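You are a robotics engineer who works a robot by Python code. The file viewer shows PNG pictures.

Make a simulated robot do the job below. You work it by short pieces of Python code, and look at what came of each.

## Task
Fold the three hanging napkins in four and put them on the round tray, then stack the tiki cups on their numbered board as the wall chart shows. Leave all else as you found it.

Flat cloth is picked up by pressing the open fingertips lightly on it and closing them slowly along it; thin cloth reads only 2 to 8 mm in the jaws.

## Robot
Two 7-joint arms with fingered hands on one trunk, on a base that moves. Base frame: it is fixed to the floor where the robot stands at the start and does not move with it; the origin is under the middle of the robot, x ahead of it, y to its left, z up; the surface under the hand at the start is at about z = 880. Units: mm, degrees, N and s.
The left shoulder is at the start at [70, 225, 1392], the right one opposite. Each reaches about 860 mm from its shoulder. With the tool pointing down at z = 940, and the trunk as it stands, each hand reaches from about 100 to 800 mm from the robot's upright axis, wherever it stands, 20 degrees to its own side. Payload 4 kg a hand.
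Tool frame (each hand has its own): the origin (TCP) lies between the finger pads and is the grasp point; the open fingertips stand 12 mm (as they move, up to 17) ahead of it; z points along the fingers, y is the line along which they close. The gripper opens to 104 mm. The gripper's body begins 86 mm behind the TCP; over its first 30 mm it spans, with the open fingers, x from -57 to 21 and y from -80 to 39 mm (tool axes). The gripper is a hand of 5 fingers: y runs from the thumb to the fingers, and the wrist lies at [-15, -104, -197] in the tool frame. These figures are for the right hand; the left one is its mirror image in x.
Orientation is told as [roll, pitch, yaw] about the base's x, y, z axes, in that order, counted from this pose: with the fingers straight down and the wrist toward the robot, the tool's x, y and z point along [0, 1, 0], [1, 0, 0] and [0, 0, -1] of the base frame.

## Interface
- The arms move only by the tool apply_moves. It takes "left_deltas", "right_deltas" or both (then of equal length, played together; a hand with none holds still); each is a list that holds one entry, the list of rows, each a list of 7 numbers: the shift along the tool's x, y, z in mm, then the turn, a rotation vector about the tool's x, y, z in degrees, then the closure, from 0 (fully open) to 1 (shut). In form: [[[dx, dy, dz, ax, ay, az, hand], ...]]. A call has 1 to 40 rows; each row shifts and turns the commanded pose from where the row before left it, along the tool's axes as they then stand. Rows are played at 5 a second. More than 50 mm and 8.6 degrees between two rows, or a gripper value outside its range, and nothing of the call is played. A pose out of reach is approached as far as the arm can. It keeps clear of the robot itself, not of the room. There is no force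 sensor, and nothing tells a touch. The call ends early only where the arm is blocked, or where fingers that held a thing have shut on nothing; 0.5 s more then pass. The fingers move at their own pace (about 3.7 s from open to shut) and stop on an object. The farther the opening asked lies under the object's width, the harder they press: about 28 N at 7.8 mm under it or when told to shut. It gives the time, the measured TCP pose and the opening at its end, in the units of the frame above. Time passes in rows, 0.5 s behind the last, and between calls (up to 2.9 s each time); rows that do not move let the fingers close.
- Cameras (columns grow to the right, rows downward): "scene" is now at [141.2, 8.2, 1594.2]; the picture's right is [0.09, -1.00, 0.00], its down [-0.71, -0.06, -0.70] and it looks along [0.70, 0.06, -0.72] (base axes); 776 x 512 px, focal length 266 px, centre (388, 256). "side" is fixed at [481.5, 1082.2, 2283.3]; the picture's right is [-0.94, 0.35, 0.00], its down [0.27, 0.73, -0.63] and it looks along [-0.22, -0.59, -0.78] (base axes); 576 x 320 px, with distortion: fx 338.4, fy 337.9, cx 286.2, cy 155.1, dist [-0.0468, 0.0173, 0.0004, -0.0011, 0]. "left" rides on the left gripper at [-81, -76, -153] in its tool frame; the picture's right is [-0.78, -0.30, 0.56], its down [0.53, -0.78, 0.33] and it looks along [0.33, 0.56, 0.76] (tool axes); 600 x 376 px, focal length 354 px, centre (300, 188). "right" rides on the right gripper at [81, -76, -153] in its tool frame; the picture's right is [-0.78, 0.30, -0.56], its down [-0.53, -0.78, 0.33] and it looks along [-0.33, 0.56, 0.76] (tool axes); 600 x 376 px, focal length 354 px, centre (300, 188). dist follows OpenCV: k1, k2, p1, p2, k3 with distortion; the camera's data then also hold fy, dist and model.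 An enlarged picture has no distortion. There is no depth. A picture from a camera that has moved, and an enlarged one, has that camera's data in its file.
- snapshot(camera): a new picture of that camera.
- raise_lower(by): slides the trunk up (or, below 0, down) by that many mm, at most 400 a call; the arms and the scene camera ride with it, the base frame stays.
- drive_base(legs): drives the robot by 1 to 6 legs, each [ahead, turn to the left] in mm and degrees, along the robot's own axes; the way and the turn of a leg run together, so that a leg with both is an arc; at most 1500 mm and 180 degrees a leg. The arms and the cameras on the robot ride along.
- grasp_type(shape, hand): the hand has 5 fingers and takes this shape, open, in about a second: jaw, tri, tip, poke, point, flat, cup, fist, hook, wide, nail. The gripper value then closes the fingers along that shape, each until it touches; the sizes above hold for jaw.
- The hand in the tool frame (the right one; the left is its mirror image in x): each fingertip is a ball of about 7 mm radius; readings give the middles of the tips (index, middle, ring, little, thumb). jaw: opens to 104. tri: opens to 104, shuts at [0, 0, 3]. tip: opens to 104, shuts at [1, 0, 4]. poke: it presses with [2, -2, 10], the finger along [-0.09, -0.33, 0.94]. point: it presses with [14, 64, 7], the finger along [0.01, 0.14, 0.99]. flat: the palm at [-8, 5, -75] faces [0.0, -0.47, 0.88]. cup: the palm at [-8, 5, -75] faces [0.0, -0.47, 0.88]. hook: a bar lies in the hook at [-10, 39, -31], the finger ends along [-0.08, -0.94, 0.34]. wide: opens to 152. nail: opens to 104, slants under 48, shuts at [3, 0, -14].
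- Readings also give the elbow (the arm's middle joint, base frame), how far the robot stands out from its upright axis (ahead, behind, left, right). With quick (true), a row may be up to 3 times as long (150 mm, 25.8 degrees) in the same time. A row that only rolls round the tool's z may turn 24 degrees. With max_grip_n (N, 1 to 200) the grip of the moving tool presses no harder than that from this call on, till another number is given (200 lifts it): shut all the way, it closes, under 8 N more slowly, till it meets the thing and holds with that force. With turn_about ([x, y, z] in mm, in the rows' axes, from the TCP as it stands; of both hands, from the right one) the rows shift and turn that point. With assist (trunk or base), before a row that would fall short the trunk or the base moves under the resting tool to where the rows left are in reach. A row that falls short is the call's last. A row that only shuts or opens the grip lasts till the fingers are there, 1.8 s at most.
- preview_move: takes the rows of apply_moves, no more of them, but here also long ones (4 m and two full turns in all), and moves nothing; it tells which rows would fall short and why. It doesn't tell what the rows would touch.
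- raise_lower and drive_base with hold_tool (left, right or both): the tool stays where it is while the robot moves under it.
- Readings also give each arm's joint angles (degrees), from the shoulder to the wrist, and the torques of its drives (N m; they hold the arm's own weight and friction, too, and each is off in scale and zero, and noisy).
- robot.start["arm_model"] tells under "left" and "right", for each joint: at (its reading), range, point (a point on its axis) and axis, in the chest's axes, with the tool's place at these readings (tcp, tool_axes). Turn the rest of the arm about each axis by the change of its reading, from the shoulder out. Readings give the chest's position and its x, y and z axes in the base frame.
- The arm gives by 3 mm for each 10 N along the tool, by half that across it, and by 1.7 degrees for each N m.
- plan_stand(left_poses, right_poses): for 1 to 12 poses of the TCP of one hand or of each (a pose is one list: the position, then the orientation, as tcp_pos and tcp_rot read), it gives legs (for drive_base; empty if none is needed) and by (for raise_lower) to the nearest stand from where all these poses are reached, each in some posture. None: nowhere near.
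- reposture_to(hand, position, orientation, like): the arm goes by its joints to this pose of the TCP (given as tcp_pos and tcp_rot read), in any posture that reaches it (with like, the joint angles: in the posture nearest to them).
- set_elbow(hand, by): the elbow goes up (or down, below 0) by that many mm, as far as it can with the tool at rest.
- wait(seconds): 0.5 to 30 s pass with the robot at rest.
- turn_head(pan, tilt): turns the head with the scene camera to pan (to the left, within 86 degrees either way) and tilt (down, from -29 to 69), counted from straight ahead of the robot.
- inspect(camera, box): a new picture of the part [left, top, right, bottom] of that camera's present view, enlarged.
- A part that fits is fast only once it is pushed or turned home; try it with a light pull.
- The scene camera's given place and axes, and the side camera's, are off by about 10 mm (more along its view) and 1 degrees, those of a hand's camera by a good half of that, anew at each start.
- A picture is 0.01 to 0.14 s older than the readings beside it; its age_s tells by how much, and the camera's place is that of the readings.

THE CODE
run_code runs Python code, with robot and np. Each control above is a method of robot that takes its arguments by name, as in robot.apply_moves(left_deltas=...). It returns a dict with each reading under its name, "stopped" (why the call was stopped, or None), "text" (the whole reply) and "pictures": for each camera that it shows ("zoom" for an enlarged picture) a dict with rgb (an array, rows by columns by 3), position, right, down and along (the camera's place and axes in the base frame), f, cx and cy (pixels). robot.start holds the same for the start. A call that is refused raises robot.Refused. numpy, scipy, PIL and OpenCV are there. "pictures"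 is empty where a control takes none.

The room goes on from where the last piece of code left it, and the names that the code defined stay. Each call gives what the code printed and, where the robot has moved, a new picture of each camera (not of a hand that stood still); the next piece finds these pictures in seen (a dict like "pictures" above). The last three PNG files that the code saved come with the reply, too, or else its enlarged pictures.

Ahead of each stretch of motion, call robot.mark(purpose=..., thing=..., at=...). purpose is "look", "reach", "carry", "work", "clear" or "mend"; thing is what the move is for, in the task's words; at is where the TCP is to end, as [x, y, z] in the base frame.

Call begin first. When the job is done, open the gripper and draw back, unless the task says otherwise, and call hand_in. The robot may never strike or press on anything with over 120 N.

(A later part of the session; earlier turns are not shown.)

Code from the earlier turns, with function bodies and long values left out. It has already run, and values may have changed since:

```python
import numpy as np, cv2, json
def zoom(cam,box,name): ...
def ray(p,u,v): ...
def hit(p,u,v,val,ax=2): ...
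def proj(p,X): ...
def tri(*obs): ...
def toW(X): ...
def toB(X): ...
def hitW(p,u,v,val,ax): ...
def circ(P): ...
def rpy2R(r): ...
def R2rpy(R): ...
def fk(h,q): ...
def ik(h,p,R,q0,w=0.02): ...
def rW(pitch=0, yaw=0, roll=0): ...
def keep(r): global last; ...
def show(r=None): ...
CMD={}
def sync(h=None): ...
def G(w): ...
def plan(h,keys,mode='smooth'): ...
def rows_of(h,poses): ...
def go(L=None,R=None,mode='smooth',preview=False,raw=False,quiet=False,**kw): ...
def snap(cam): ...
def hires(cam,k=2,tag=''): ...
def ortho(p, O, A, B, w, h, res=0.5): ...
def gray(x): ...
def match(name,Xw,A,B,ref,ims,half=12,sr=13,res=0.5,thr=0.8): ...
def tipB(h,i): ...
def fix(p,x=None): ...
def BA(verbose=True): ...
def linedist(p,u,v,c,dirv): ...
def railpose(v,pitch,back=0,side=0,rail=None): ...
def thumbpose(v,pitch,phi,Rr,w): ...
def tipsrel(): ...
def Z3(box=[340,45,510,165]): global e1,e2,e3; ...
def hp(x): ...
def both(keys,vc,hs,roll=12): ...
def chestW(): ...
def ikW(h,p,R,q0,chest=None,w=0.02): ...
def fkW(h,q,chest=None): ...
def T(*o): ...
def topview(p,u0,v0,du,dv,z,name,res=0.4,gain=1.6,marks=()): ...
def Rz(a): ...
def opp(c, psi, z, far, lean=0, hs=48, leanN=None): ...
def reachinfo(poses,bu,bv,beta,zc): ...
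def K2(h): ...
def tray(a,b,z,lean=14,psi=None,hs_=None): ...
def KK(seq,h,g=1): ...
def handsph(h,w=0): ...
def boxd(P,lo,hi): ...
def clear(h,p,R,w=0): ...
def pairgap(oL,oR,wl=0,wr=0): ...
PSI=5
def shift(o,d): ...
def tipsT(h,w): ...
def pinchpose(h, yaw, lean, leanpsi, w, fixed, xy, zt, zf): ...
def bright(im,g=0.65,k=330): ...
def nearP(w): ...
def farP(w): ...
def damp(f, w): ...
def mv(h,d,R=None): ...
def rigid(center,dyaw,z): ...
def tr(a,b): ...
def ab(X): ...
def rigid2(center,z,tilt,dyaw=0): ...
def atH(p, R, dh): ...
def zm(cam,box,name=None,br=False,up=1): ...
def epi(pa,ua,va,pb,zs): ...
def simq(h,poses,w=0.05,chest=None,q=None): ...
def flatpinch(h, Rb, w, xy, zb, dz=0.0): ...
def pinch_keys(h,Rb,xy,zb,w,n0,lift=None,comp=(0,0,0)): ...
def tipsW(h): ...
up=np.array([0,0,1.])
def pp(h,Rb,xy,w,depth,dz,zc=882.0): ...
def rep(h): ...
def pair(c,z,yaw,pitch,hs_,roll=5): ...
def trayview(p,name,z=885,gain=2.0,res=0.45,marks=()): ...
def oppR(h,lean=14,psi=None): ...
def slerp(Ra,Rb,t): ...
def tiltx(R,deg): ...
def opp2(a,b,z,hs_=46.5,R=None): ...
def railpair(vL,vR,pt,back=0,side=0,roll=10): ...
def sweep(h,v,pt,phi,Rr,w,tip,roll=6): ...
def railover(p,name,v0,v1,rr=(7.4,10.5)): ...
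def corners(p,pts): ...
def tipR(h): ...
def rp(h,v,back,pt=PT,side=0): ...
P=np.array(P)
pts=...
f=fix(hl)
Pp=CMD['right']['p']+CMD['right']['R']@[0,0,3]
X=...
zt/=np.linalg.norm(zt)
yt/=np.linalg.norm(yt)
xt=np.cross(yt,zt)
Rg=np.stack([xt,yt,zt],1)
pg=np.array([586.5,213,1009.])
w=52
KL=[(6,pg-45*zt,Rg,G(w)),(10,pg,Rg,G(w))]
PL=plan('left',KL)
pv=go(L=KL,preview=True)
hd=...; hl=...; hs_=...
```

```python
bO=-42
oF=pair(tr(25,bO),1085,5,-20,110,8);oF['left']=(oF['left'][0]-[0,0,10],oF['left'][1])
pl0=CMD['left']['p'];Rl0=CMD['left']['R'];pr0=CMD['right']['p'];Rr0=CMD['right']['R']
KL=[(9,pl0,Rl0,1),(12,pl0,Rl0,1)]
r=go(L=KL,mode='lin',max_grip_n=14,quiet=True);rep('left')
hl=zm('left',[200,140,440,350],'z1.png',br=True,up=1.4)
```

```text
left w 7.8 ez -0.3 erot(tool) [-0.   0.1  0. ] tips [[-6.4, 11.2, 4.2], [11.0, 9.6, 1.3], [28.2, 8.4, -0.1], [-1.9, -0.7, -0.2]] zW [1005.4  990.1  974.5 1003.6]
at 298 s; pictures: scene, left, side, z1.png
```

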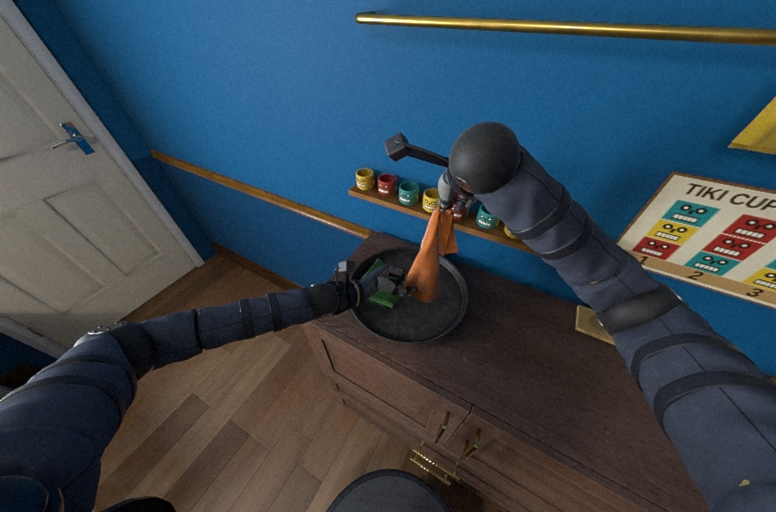

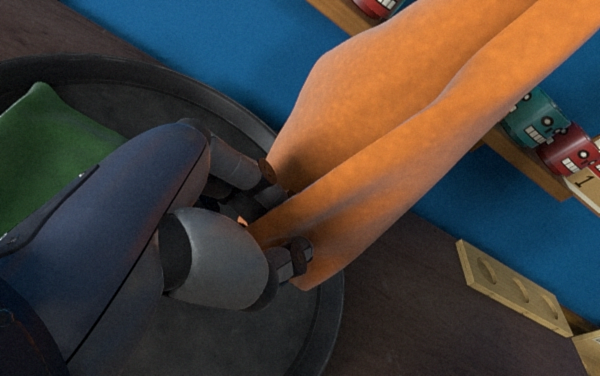

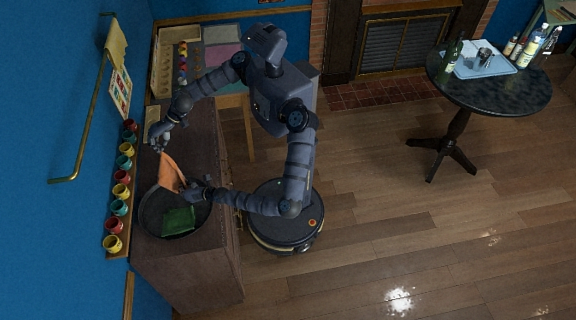

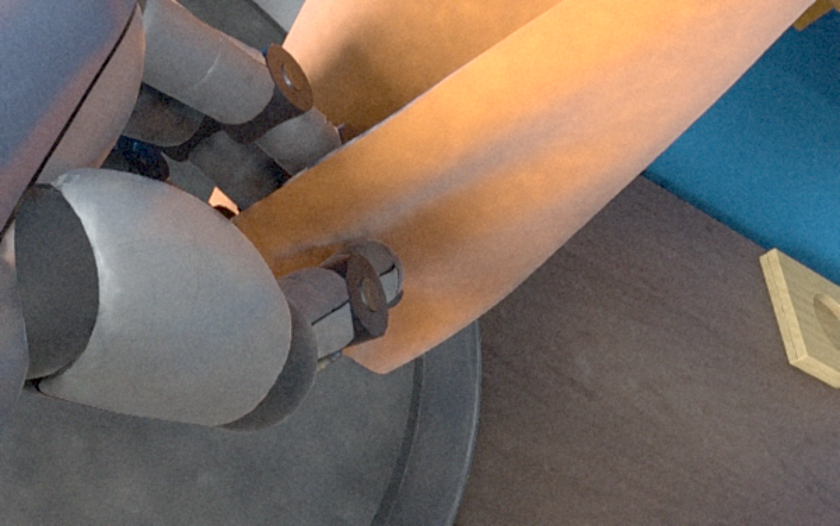

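```python
mL=np.array([625,290,1040.]);mR=np.array([660,132,1180.])
KL=[(7,mL,slerp(Rl0,oF['left'][1],0.5),1),(15,*oF['left'],1)]
KR=[(7,mR,slerp(Rr0,oF['right'][1],0.5),1),(15,*oF['right'],1)]
PL,PR=plan('left',KL),plan('right',KR)
print([round(np.linalg.norm(a[0]-b[0])) for a,b in zip(PL,PR)],[pairgap(a[:2],b[:2]) for a,b in zip(PL,PR)]);print(simq('left',PL)[::3])
pv=go(L=KL,R=KR,preview=True)
if 'every row' in pv['text'] and max(np.linalg.norm(a[0]-b[0]) for a,b in zip(PL,PR))<226:
    robot.mark(purpose='mend',thing='orange napkin',at=toB(oF['left'][0]).tolist())
    r=go(L=KL,R=KR)
    pS=zm('scene',[340,200,520,320],'z1.png',br=True);pD=zm('side',[115,135,205,225],'z3.png',br=True,up=1.5)
```

```text
[220, 215, 212, 210, 211, 213, 214, 213, 211, 210, 210, 212, 214, 218, 220] [151, 149, 140, 129, 119, 109, 99, 86, 72, 58, 45, 35, 27, 23, 20]
[[  51.   40.  -82.   96.   31.   -6.  108.    0.]
 [  64.   42.  -91.   96.   32.  -11.  103.    0.]
 [  75.   41.  -99.   96.   34.  -17.   96.    0.]
 [  83.   38. -104.   95.   33.  -24.   90.    0.]
 [  89.   34. -108.   93.   32.  -30.   84.    0.]]
rows 15 {'left': (np.float64(15.5), np.float64(5.6)), 'right': (np.float64(16.0), np.float64(0.9))}
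every row is in reach
left fingertips at the last pose, as now bent (base frame): [[732.0, 205.0, 1076.0], [730.0, 222.0, 1075.0], [729.0, 239.0, 1073.0], [729.0, 255.0, 1083.0], [719.0, 211.0, 1075.0]]
right fingertips at the last pose, as now bent (base frame): [[713.0, -1.0, 1086.0], [710.0, -18.0, 1084.0], [706.0, -35.0, 1083.0], [703.0, -52.0, 1093.0], [700.0, -7.0, 1083.0]]
left err [-0.2  0.6 -0.3] [ 0.2 -0.1  0.2]
right err [0.3 0.  0. ] [ 0.  -0.3 -0.1]
t 301.6 stopped None
left W [ 673.8  329.5 1074.7] rpyW [ -7.8 -20.1   5.1] w 6.5 q [  90.   33. -109.   92.   30.  -32.   82.] tips [[-6.4, 11.2, 4.2], [11.8, 9.1, 2.3], [-1.8, -1.5, -0.1]]
right W [ 693.5  109.8 1085. ] rpyW [  8.  -20.3   4.9] w 4.4 q [ 46.  35. -55. 116.   4. -89.  76.] tips [[5.0, 9.7, 4.1], [-10.9, 7.8, 2.9], [-0.3, -2.5, 1.3]]
chest W [  90.7    7.8 1328.4] hdg 24.509999999999998
at 302 s; pictures: scene, right, left, side, z1.png, z3.png
```

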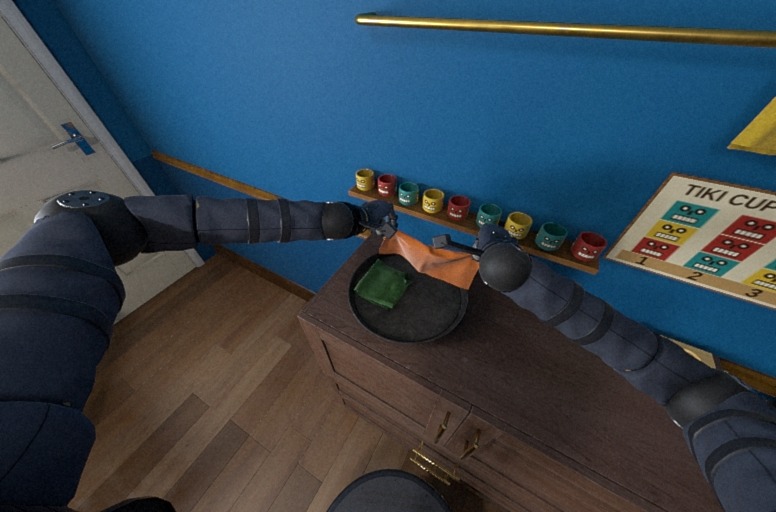

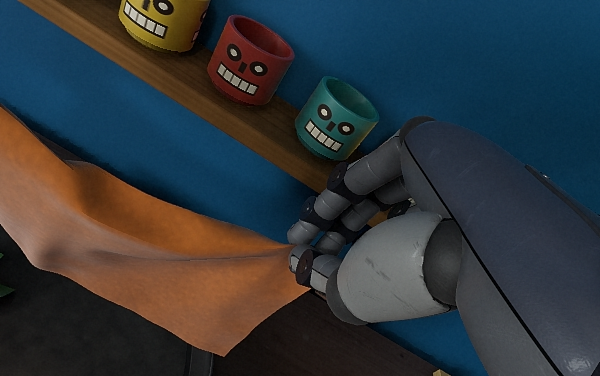

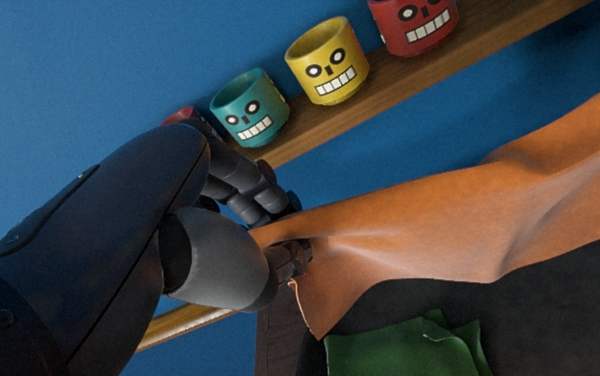

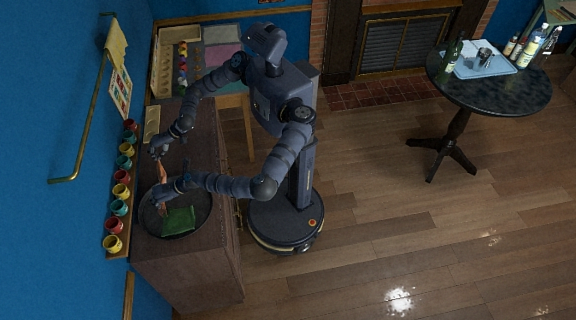

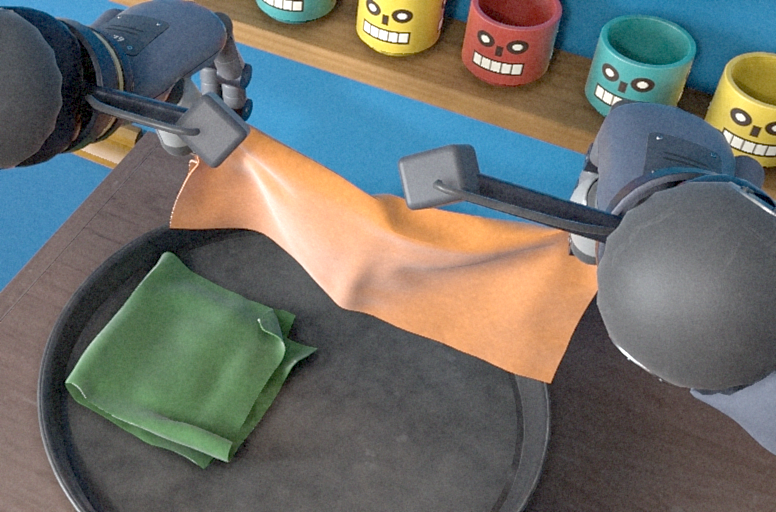

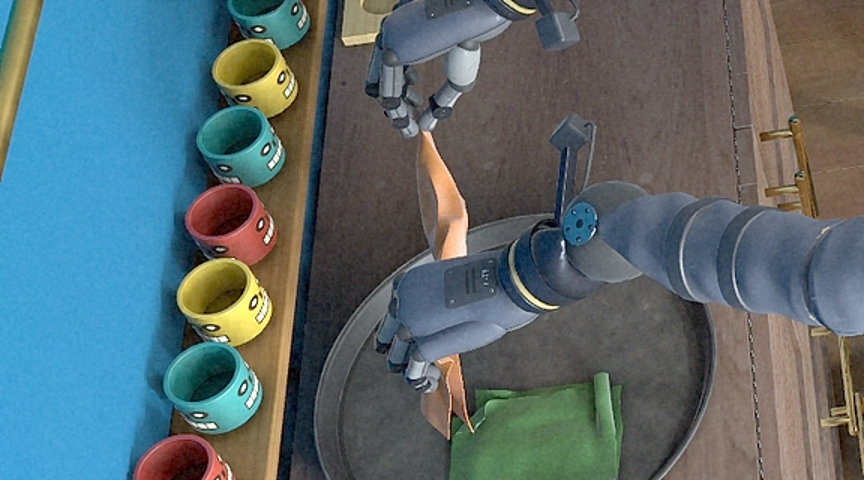

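```python
def pairO(a,z,pt,hs_,dzl=-10,b=None):
    o=pair(tr(a,bO if b is None else b),z,5,pt,hs_,8);o['left']=(o['left'][0]+[0,0,dzl],o['left'][1]);return o
o=pairO(66,1052,-24,114.6)
print(clear('right',*o['right']))
robot.mark(purpose='carry',thing='orange napkin',at=toB(o['left'][0]).tolist())
r=go(L=[(7,*o['left'],1)],R=[(7,*o['right'],1)])
pS=zm('scene',[340,200,520,320],'z1.png',br=True);pD=zm('side',[115,135,205,225],'z3.png',br=True,up=1.5)
```

```text
(31, 99, 133)
left err [ 0.7  0.  -0.4] [-0.3 -0.1 -0. ]
right err [ 0.7  0.5 -0.4] [ 0.  -0.2  0.4]
t 304.3 stopped None
left W [ 715.1  337.1 1041.6] rpyW [ -8.3 -24.1   5.1] w 6.5 q [  82.   28. -104.   80.   22.  -26.   84.] tips [[-6.4, 11.2, 4.2], [11.8, 9.1, 2.3], [-1.8, -1.5, -0.1]]
right W [ 735.1  109.2 1051.6] rpyW [  8.  -24.2   5.4] w 4.4 q [ 44.  36. -57. 108.  -1. -78.  78.] tips [[5.0, 9.7, 4.1], [-10.9, 7.8, 2.9], [-0.3, -2.5, 1.3]]
chest W [  90.7    7.9 1326.2] hdg 24.509999999999998
at 305 s; pictures: scene, right, left, side, z1.png, z3.png
```

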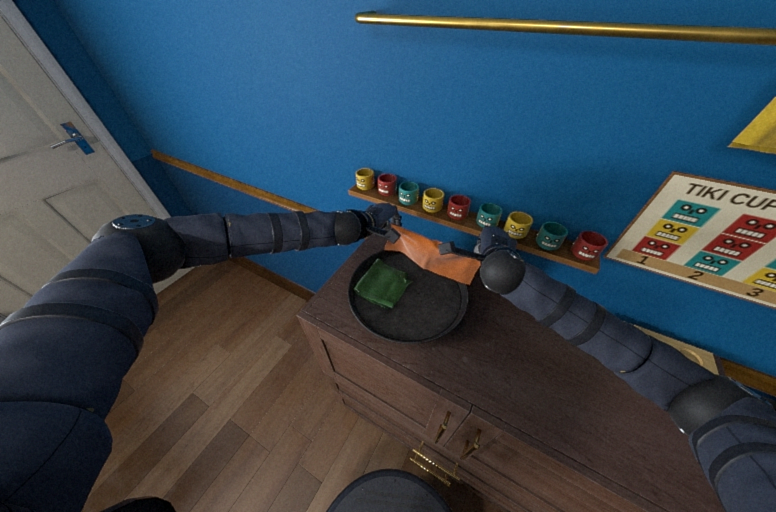

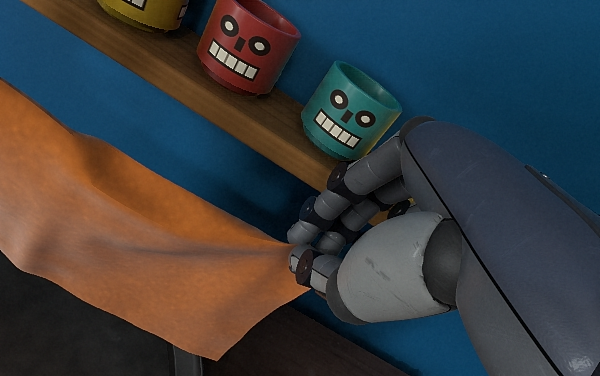

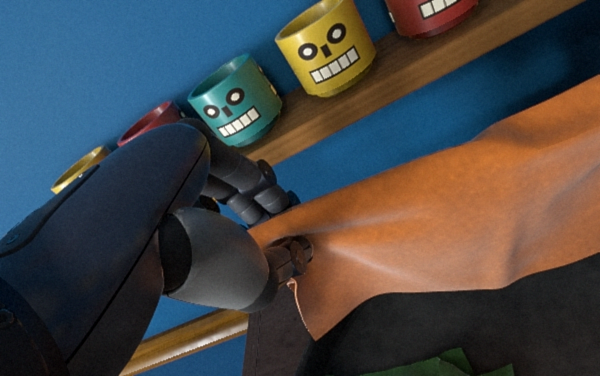

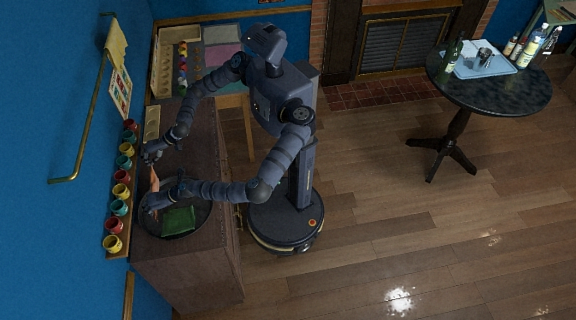

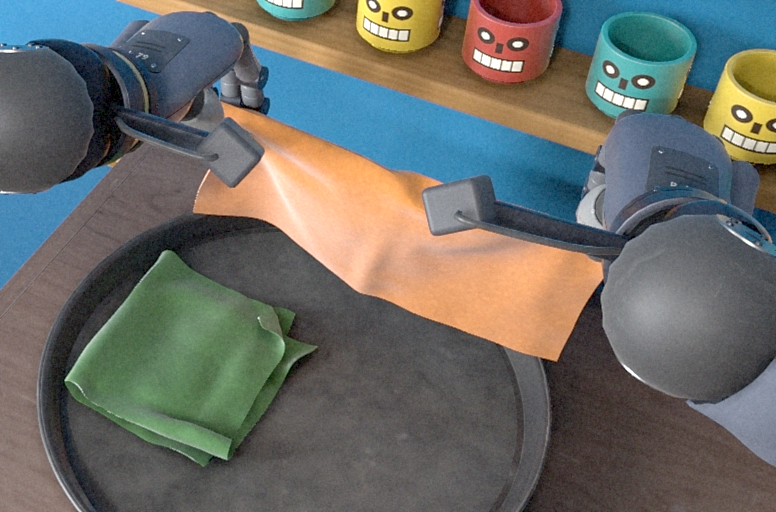

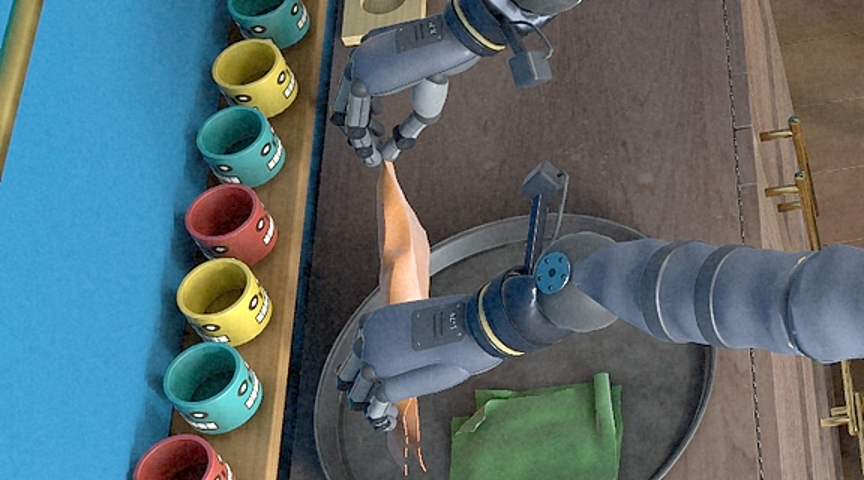

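```python
o=pairO(70,1046,-24,117)
robot.mark(purpose='work',thing='orange napkin',at=toB(o['left'][0]).tolist())
r=go(L=[(3,*o['left'],1)],R=[(3,*o['right'],1)]);rep('left');rep('right')
pS=zm('scene',[340,200,520,320],'z1.png',br=True)
l2=zm('left',[260,200,560,376],'z2.png');r2=zm('right',[0,200,300,376],'z3.png')
```

```text
left err [ 0.3 -0.2 -0.8] [-0.3 -0.  -0. ]
right err [ 1.   0.1 -0.1] [ 0.  -0.2  0.3]
t 305.8 stopped None
left W [ 718.5  339.6 1035.2] rpyW [ -8.3 -24.    5.1] w 6.5 q [  81.   28. -104.   79.   21.  -25.   83.] tips [[-6.4, 11.2, 4.2], [11.8, 9.1, 2.3], [-1.8, -1.5, -0.1]]
right W [ 739.6  106.8 1045.9] rpyW [  8.  -24.2   5.3] w 4.4 q [ 44.  37. -57. 107.  -1. -76.  78.] tips [[5.0, 9.7, 4.1], [-10.9, 7.8, 2.9], [-0.3, -2.5, 1.3]]
chest W [  90.8    7.8 1326.2] hdg 24.509999999999998
left w 6.5 ez -0.8 erot(tool) [-0.  -0.3 -0.1] tips [[-6.4, 11.2, 4.2], [11.8, 9.1, 2.3], [27.6, 6.6, 0.3], [-1.8, -1.5, -0.1]] zW [1029.8 1028.3 1027.  1027.9]
right w 4.4 ez -0.1 erot(tool) [-0.2  0.1 -0.3] tips [[5.0, 9.7, 4.1], [-10.9, 7.8, 2.9], [-28.1, 5.0, 0.6], [-0.3, -2.5, 1.3]] zW [1039.8 1038.1 1036.8 1036.7]
at 307 s; pictures: scene, right, left, side, z1.png, z2.png, z3.png
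```

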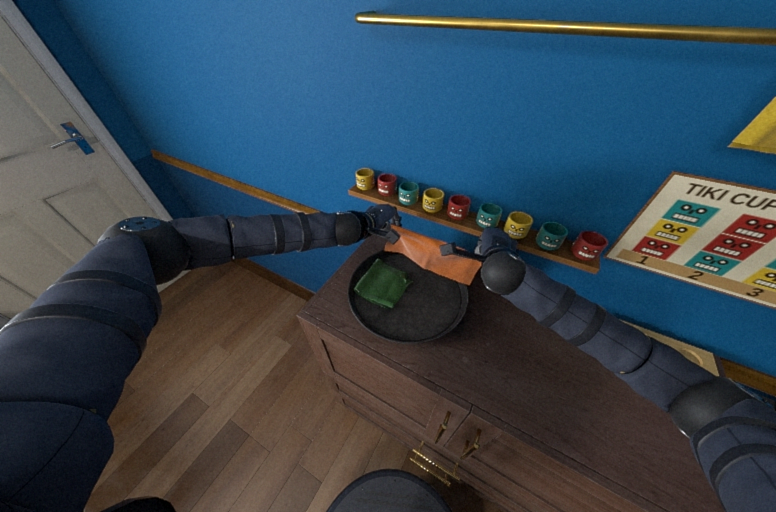

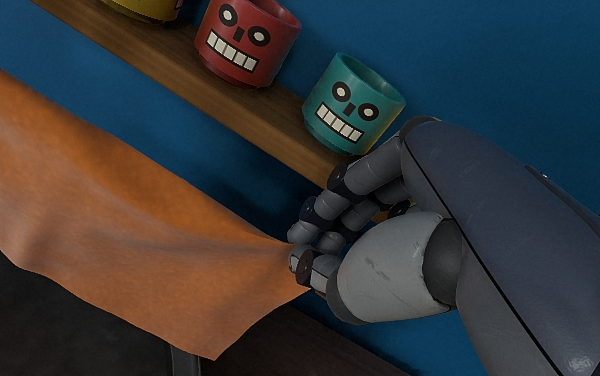

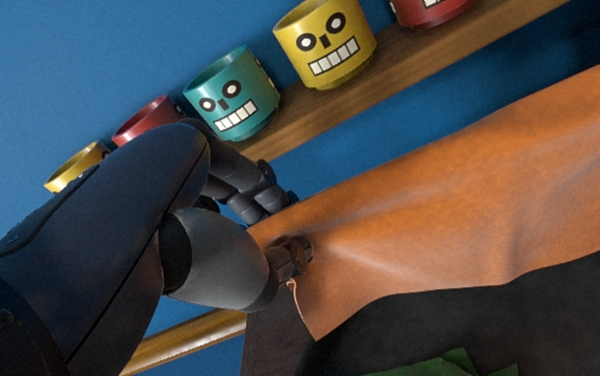

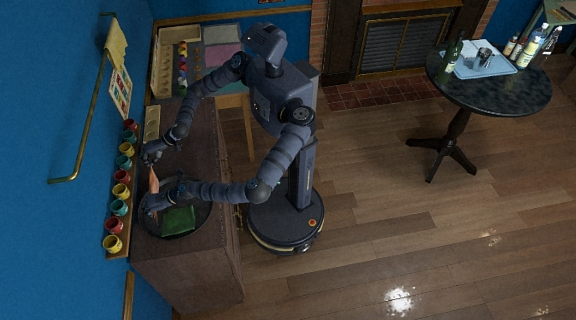

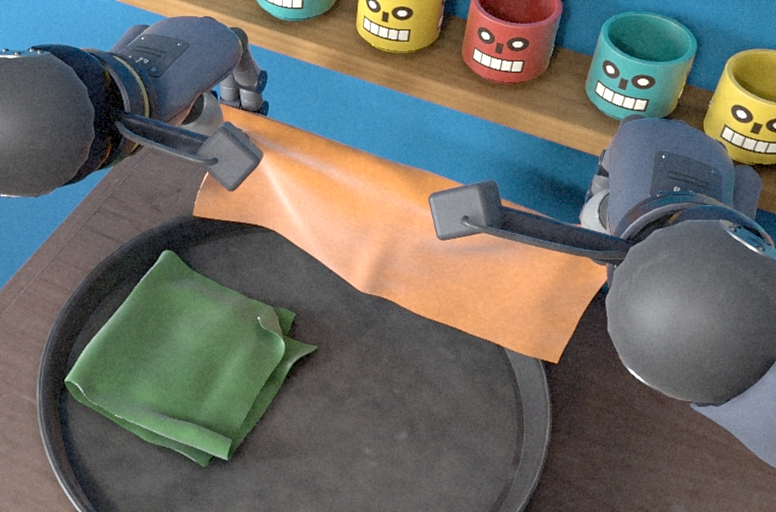

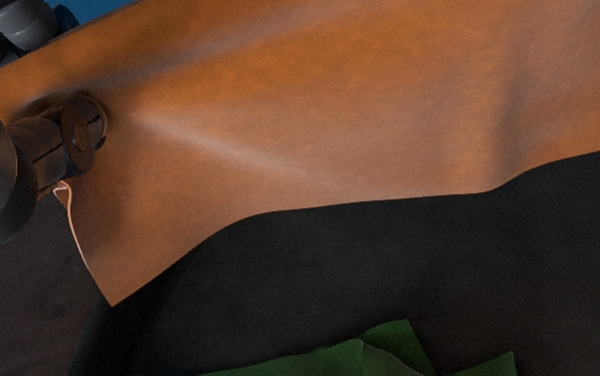

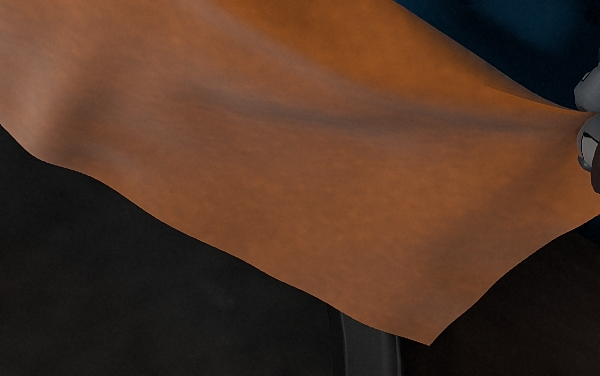

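```python
for nm,o_ in dict(FL=((pS,193,215),(l2,112,306)),mid=((pS,362,291),(l2,485,191),(r2,45,162)),FR=((pS,557,362),(r2,430,345))).items():
    X,e=T(*o_);print(nm,ab(X),e)
print(ab(CMD['left']['p']),ab(CMD['right']['p']))
```

```text
FL [ 77.3 112.2 944.6] [0.3, 0.3]
mid [ 79.2 -20.6 918.8] [0.7, 0.3, 1.0]
FR [  74.  -161.5  917.8] [0.1, 0.1]
[  70.   75. 1036.] [  70. -159. 1046.]
at 307 s; pictures: none, as the robot has not moved
```

```python
bO=-43
def pairLR(aL,zL,aR,zR,pt,D=233.5,roll=8,yaw=None):
    hb=np.sqrt(D*D-(aL-aR)**2-(zL-zR)**2)/2
    return {'left':(tr(aL,bO+hb)+[0,0,zL],Rz(5)@rW(pt,0,-roll)),'right':(tr(aR,bO-hb)+[0,0,zR],Rz(5)@rW(pt,0,roll))}
seq=[(2,pairLR(64,1009,62,1032,-24)),(4,pairLR(45,976,38,1006,-24)),(7,pairLR(15,947,0,970,-24)),(10,pairLR(-11,927,-37,940,-24)),(13,pairLR(-27,918,-61,926,-24))]
KL,KR=KK(seq,'left'),KK(seq,'right')
PL,PR=plan('left',KL),plan('right',KR)
cl=[clear('right',*b[:2])[2] for b in PR];print(cl,[round(np.linalg.norm(a[0]-b[0])) for a,b in zip(PL,PR)])
pv=go(L=KL,R=KR,preview=True)
if 'every row' in pv['text'] and min(cl)>=3:
    robot.mark(purpose='carry',thing='orange napkin',at=toB(KL[-1][1]).tolist())
    r=go(L=KL,R=KR)
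    pS=zm('scene',[325,235,495,350]);trayview(pS,'t1.png',gain=1.6,marks=[CMD['left']['p'],CMD['right']['p']])
    pD=zm('side',[130,160,225,240],'z3.png',br=True,up=1.5)
```

```text
[121, 113, 101, 87, 75, 63, 52, 41, 30, 21, 15, 9, 7] [234, 233, 234, 233, 233, 233, 234, 233, 233, 234, 233, 233, 234]
rows 13 {'left': (np.float64(19.2), np.float64(0.0)), 'right': (np.float64(19.4), np.float64(0.0))}
every row is in reach
left fingertips at the last pose, as now bent (base frame): [[680.0, 213.0, 920.0], [679.0, 230.0, 918.0], [677.0, 248.0, 917.0], [676.0, 263.0, 927.0], [667.0, 220.0, 918.0]]
right fingertips at the last pose, as now bent (base frame): [[626.0, -1.0, 927.0], [625.0, -18.0, 925.0], [620.0, -35.0, 924.0], [617.0, -51.0, 934.0], [614.0, -7.0, 924.0]]
left err [-0.2  0.3 -0.7] [-0.3 -0.1 -0. ]
right err [ 0.9 -0.1 -0.4] [ 0.1 -0.2  0.3]
t 309.5 stopped None
left W [621.6 329.1 917.3] rpyW [ -8.3 -24.1   5.1] w 6.5 q [ 58.  36. -94.  89.  -9. -29.  94.] tips [[-6.4, 11.2, 4.2], [11.8, 9.1, 2.3], [-1.8, -1.5, -0.1]]
right W [609.   95.8 925.6] rpyW [  8.1 -24.2   5.3] w 4.4 q [ 26.  35. -68. 113. -25. -80.  94.] tips [[5.0, 9.7, 4.1], [-10.9, 7.8, 2.9], [-0.3, -2.5, 1.3]]
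chest W [  90.7    7.8 1326.2] hdg 24.509999999999998
at 310 s; pictures: scene, right, left, side, t1.png, z3.png
```

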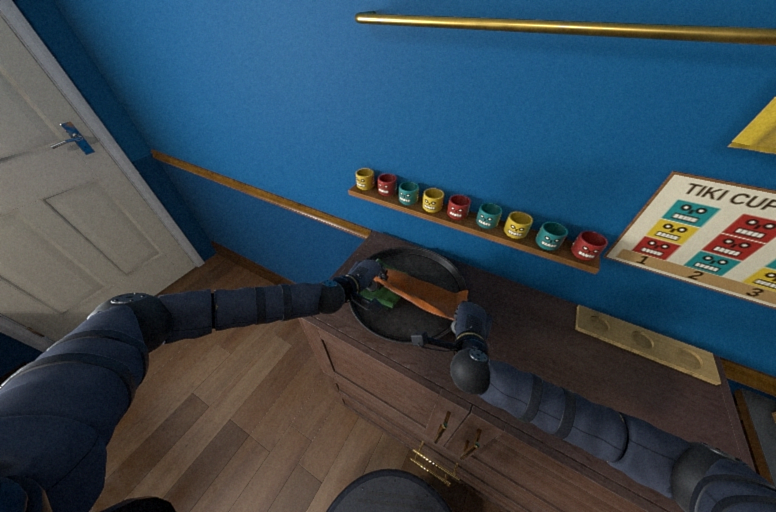

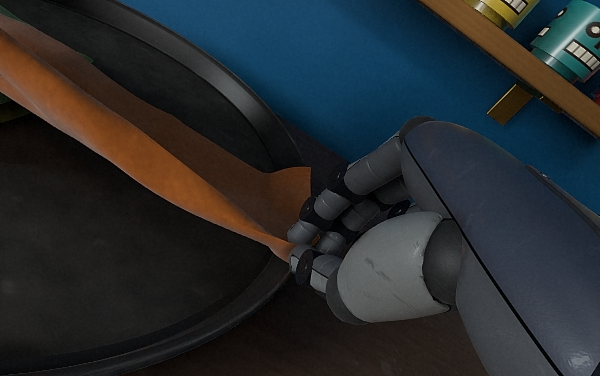

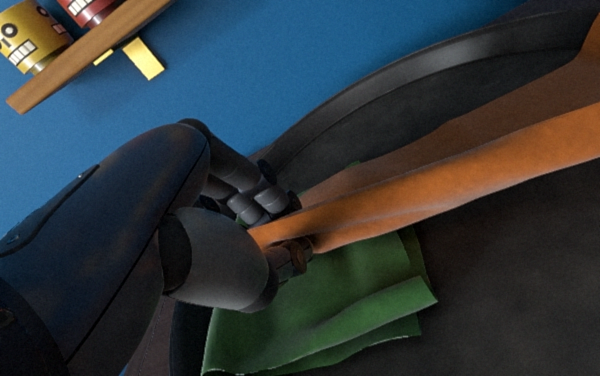

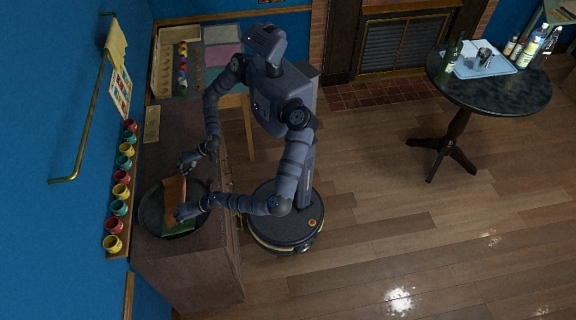

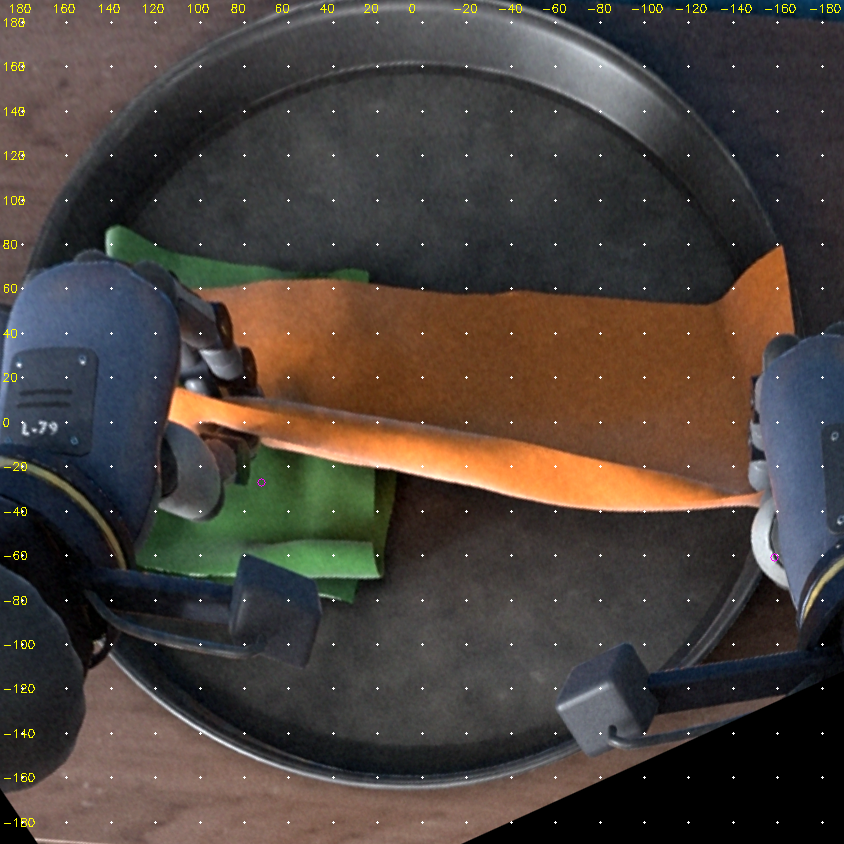

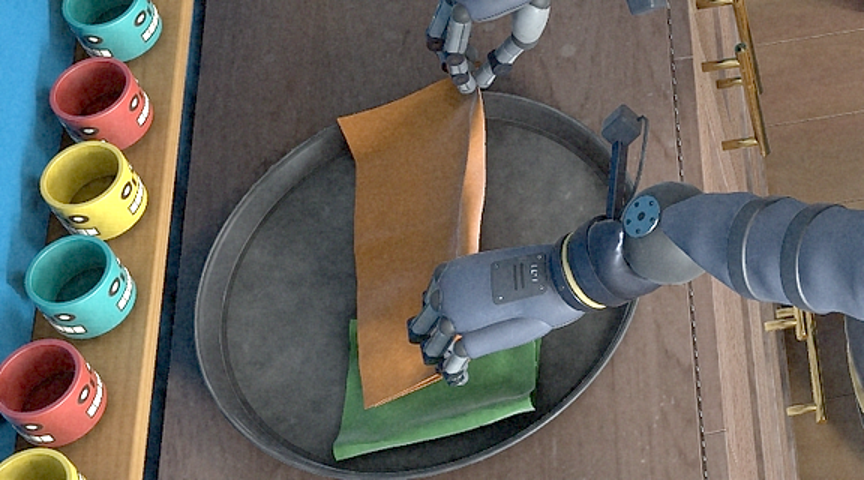

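```python
bL,bR=ab(CMD['left']['p'])[1],ab(CMD['right']['p'])[1]
KL=[(n,tr(a,bL)+[0,0,z],Rz(5)@rW(pt,0,-8),G(w_)) for n,a,z,pt,w_ in [(3,-35,917,-19,16),(5,-52,917,-13,28),(8,-84,922,-8,34),(11,-82,964,-6,48)]]
KR=[(n,tr(a,bR+db)+[0,0,z],Rz(5)@rW(pt,0,8),G(w_)) for n,a,db,z,pt,w_ in [(3,-67,0,927,-19,16),(5,-76,0,929,-13,27),(8,-86,0,936,-8,34),(11,-80,10,966,-6,48)]]
PL,PR=plan('left',KL),plan('right',KR)
cl=[(clear('left',*a[:2],104*(1-a[2]))[2],clear('right',*b[:2],104*(1-b[2]))[2]) for a,b in zip(PL,PR)];print(cl)
if min(min(c) for c in cl)>=3:
    robot.mark(purpose='clear',thing='orange napkin',at=toB(KL[-1][1]).tolist())
    r=go(L=KL,R=KR)
    pS=zm('scene',[325,235,495,350]);trayview(pS,'t1.png',gain=1.6)
    pR=hires('right',2);pL=hires('left',2)
    trayview(pR,'t2.png',gain=2.2);trayview(pL,'t3.png',gain=1.8)
```

```text
[(45, 6), (44, 6), (43, 7), (40, 9), (38, 13), (33, 16), (24, 19), (22, 22), (30, 30), (46, 41), (55, 48)]
left err [-0.3  0.1 -0.3] [-0.2 -0.3  0.2]
right err [ 0.7  0.6 -0.2] [ 0.  -0.2  0.1]
t 312.2 stopped None
left W [566.7 324.  963.7] rpyW [-8.2 -6.3  5.2] w 47.3 q [  81.   40. -111.  102.   31.  -37.   80.] tips [[-5.8, 31.6, 4.4], [10.6, 31.5, 4.4], [0.1, -31.4, 2.6]]
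right W [589.  104.8 965.8] rpyW [ 8.  -6.2  5.1] w 48.1 q [ 32.  34. -60. 119.   3. -91.  84.] tips [[5.6, 30.8, 3.1], [-10.6, 31.9, 3.6], [0.4, -32.0, 2.3]]
chest W [  90.7    7.8 1326.5] hdg 24.509999999999998
at 312 s; pictures: scene, right, left, side, t1.png, t2.png, t3.png
```

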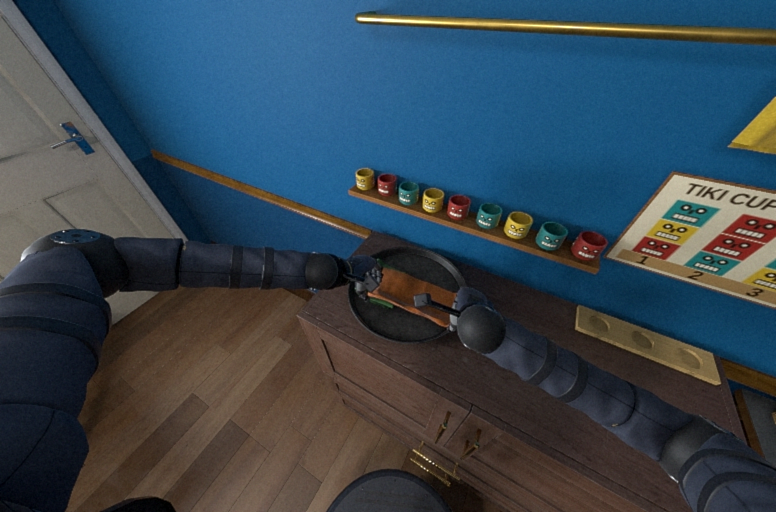

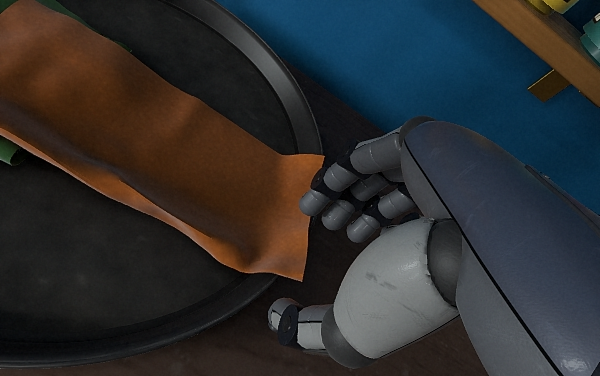

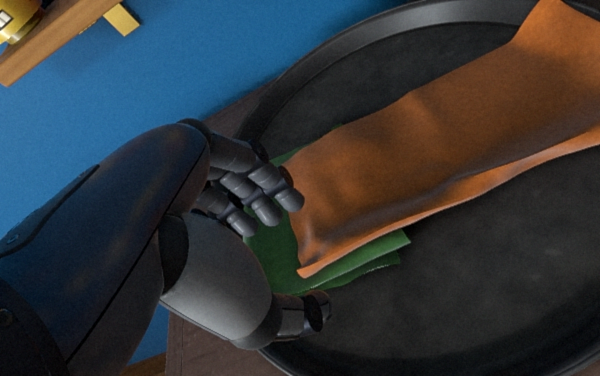

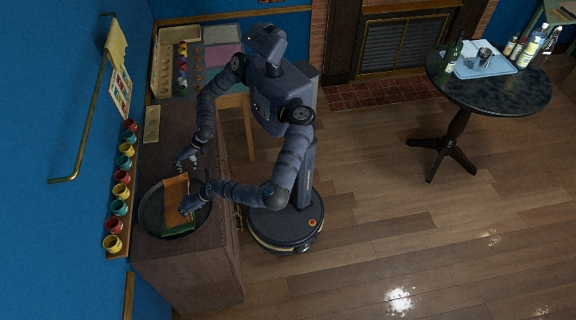

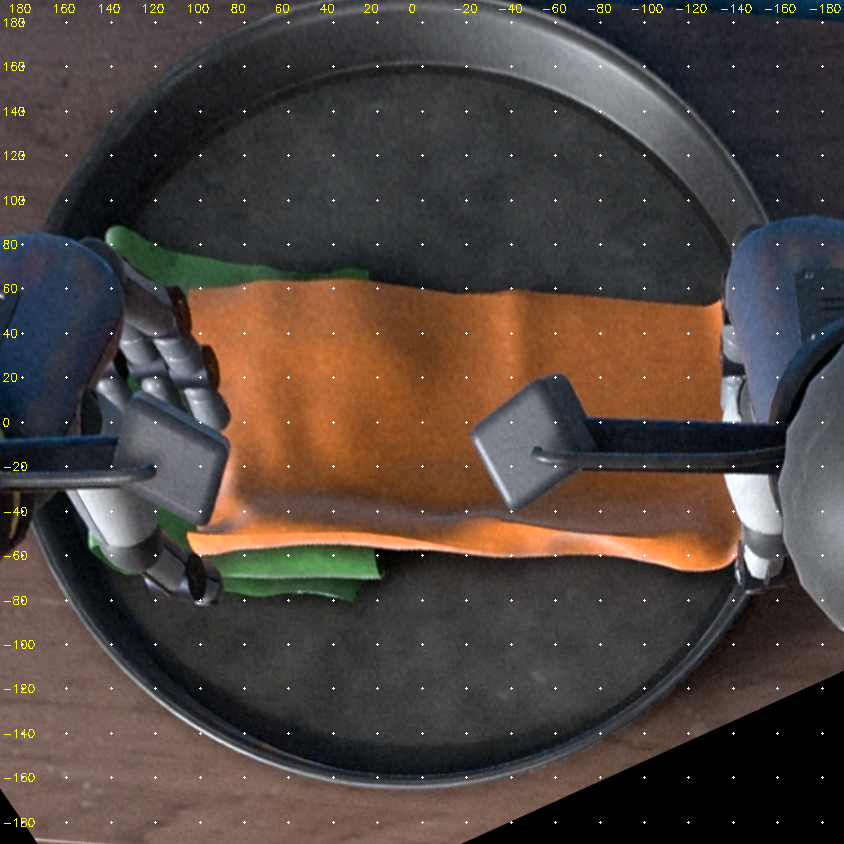

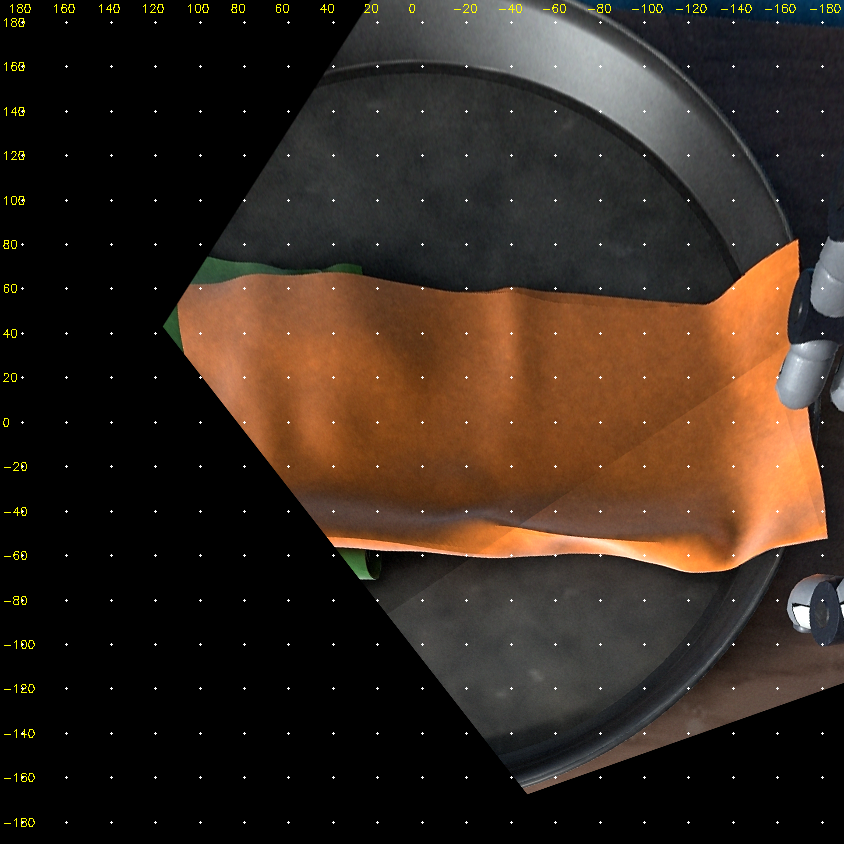

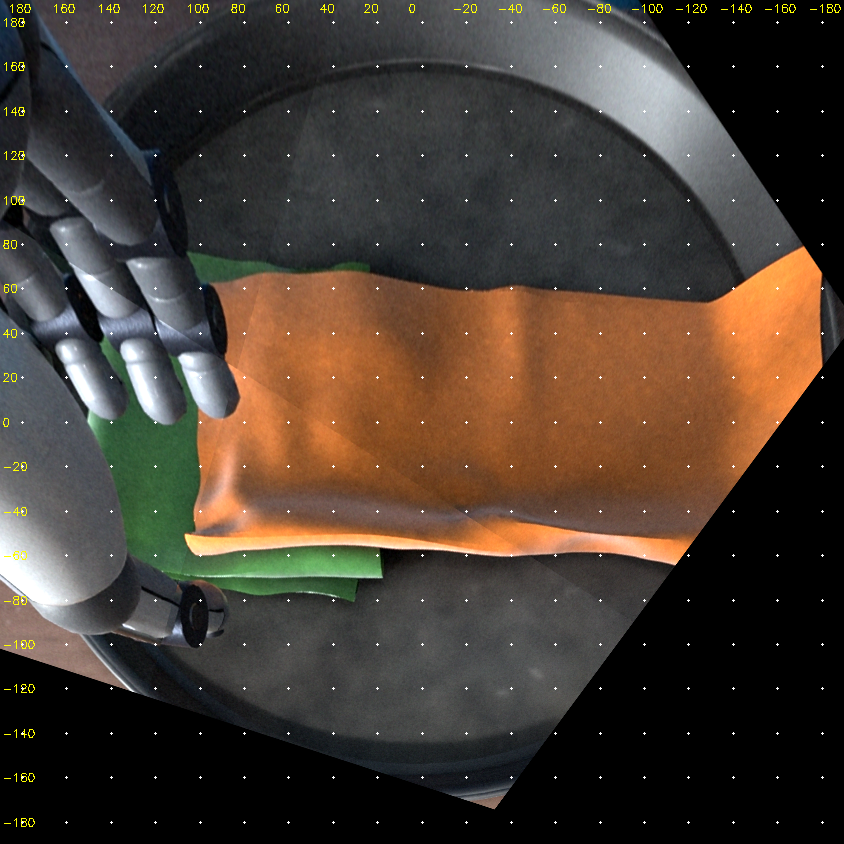

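```python
A2={'left':-47,'right':41};B2={'left':-37.5,'right':-39};w=68;zc2=886.2
psi2=PSI-1
o0={h:pp(h,oppR(h,14,psi2),tr(A2[h],B2[h]),w,5,0.2,zc2) for h in A2}
K={}
for h in A2:
    s=1 if h=='left' else -1
    mid=tr(-68 if h=='left' else -3,-38+s*76)+[0,0,970]
    K[h]=[(7,mid,slerp(CMD[h]['R'],o0[h][1],0.52),G(w)),(14,o0[h][0]+36*up+Rz(PSI)@[-3*s,s*6,0],o0[h][1],G(w)),(17,o0[h][0]+8*up,o0[h][1],G(w)),(19,o0[h][0],o0[h][1],G(w))]
PL,PR=plan('left',K['left']),plan('right',K['right'])
pg_=[pairgap(a[:2],b[:2],w,w) for a,b in zip(PL,PR)];print(pg_);print(simq('left',PL)[::3,[3,4,5,7]].T,simq('right',PR)[::3,[3,4,5,7]].T)
pv=go(L=K['left'],R=K['right'],preview=True)
if 'every row' in pv['text'] and min(pg_)>=2:
    robot.mark(purpose='reach',thing='orange napkin',at=toB(o0['left'][0]).tolist())
    r=go(L=K['left'],R=K['right'],max_grip_n=15,quiet=True)
    rep('left');rep('right')
    pS=zm('scene',[325,235,495,350]);trayview(pS,'t1.png',gain=1.6,marks=[CMD['left']['p'],CMD['right']['p']])
    pD=zm('side',[130,160,225,240],'z3.png',br=True,up=1.5)
```

```text
[25, 34, 47, 64, 82, 84, 71, 55, 27, 15, 13, 11, 11, 12, 9, 5, 4, 4, 4]
[[101.  97.  90.  80.  70.  64.  61.]
 [ 33.  40.  38.  17.   9.   8.   8.]
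 [-34. -16.   6.  21.  31.  32.  33.]
 [  0.   0.   0.   0.   0.   0.   0.]] [[118. 112. 103.  89.  72.  66.  64.]
 [  5.  14.  29.  52.  74.  76.  76.]
 [-87. -71. -54. -42. -40. -38. -37.]
 [  0.   0.   0.   0.   0.   0.   0.]]
rows 19 {'left': (np.float64(14.6), np.float64(8.4)), 'right': (np.float64(16.2), np.float64(8.2))}
every row is in reach
left fingertips at the last pose, as now bent (base frame): [[630.0, 82.0, 888.0], [647.0, 80.0, 893.0], [662.0, 78.0, 901.0], [673.0, 76.0, 916.0], [643.0, 144.0, 889.0]]
right fingertips at the last pose, as now bent (base frame): [[724.0, 136.0, 888.0], [740.0, 135.0, 893.0], [756.0, 133.0, 901.0], [767.0, 133.0, 916.0], [724.0, 72.0, 889.0]]
left w 67.6 ez 4.3 erot(tool) [ 0.3  0.3 -0.2] tips [[-6.4, 41.1, 4.4], [11.1, 40.9, 3.8], [27.6, 41.1, 0.2], [1.4, -41.8, 2.9]] zW [885.1 890.  897.5 886. ]
right w 66.8 ez 4.4 erot(tool) [ 0.1 -0.4 -0.1] tips [[6.5, 41.4, 4.3], [-11.2, 41.4, 4.6], [-27.8, 41.5, 0.1], [-1.0, -42.9, 2.4]] zW [885.3 889.4 897.9 886.4]
at 316 s; pictures: scene, right, left, side, t1.png, z3.png
```

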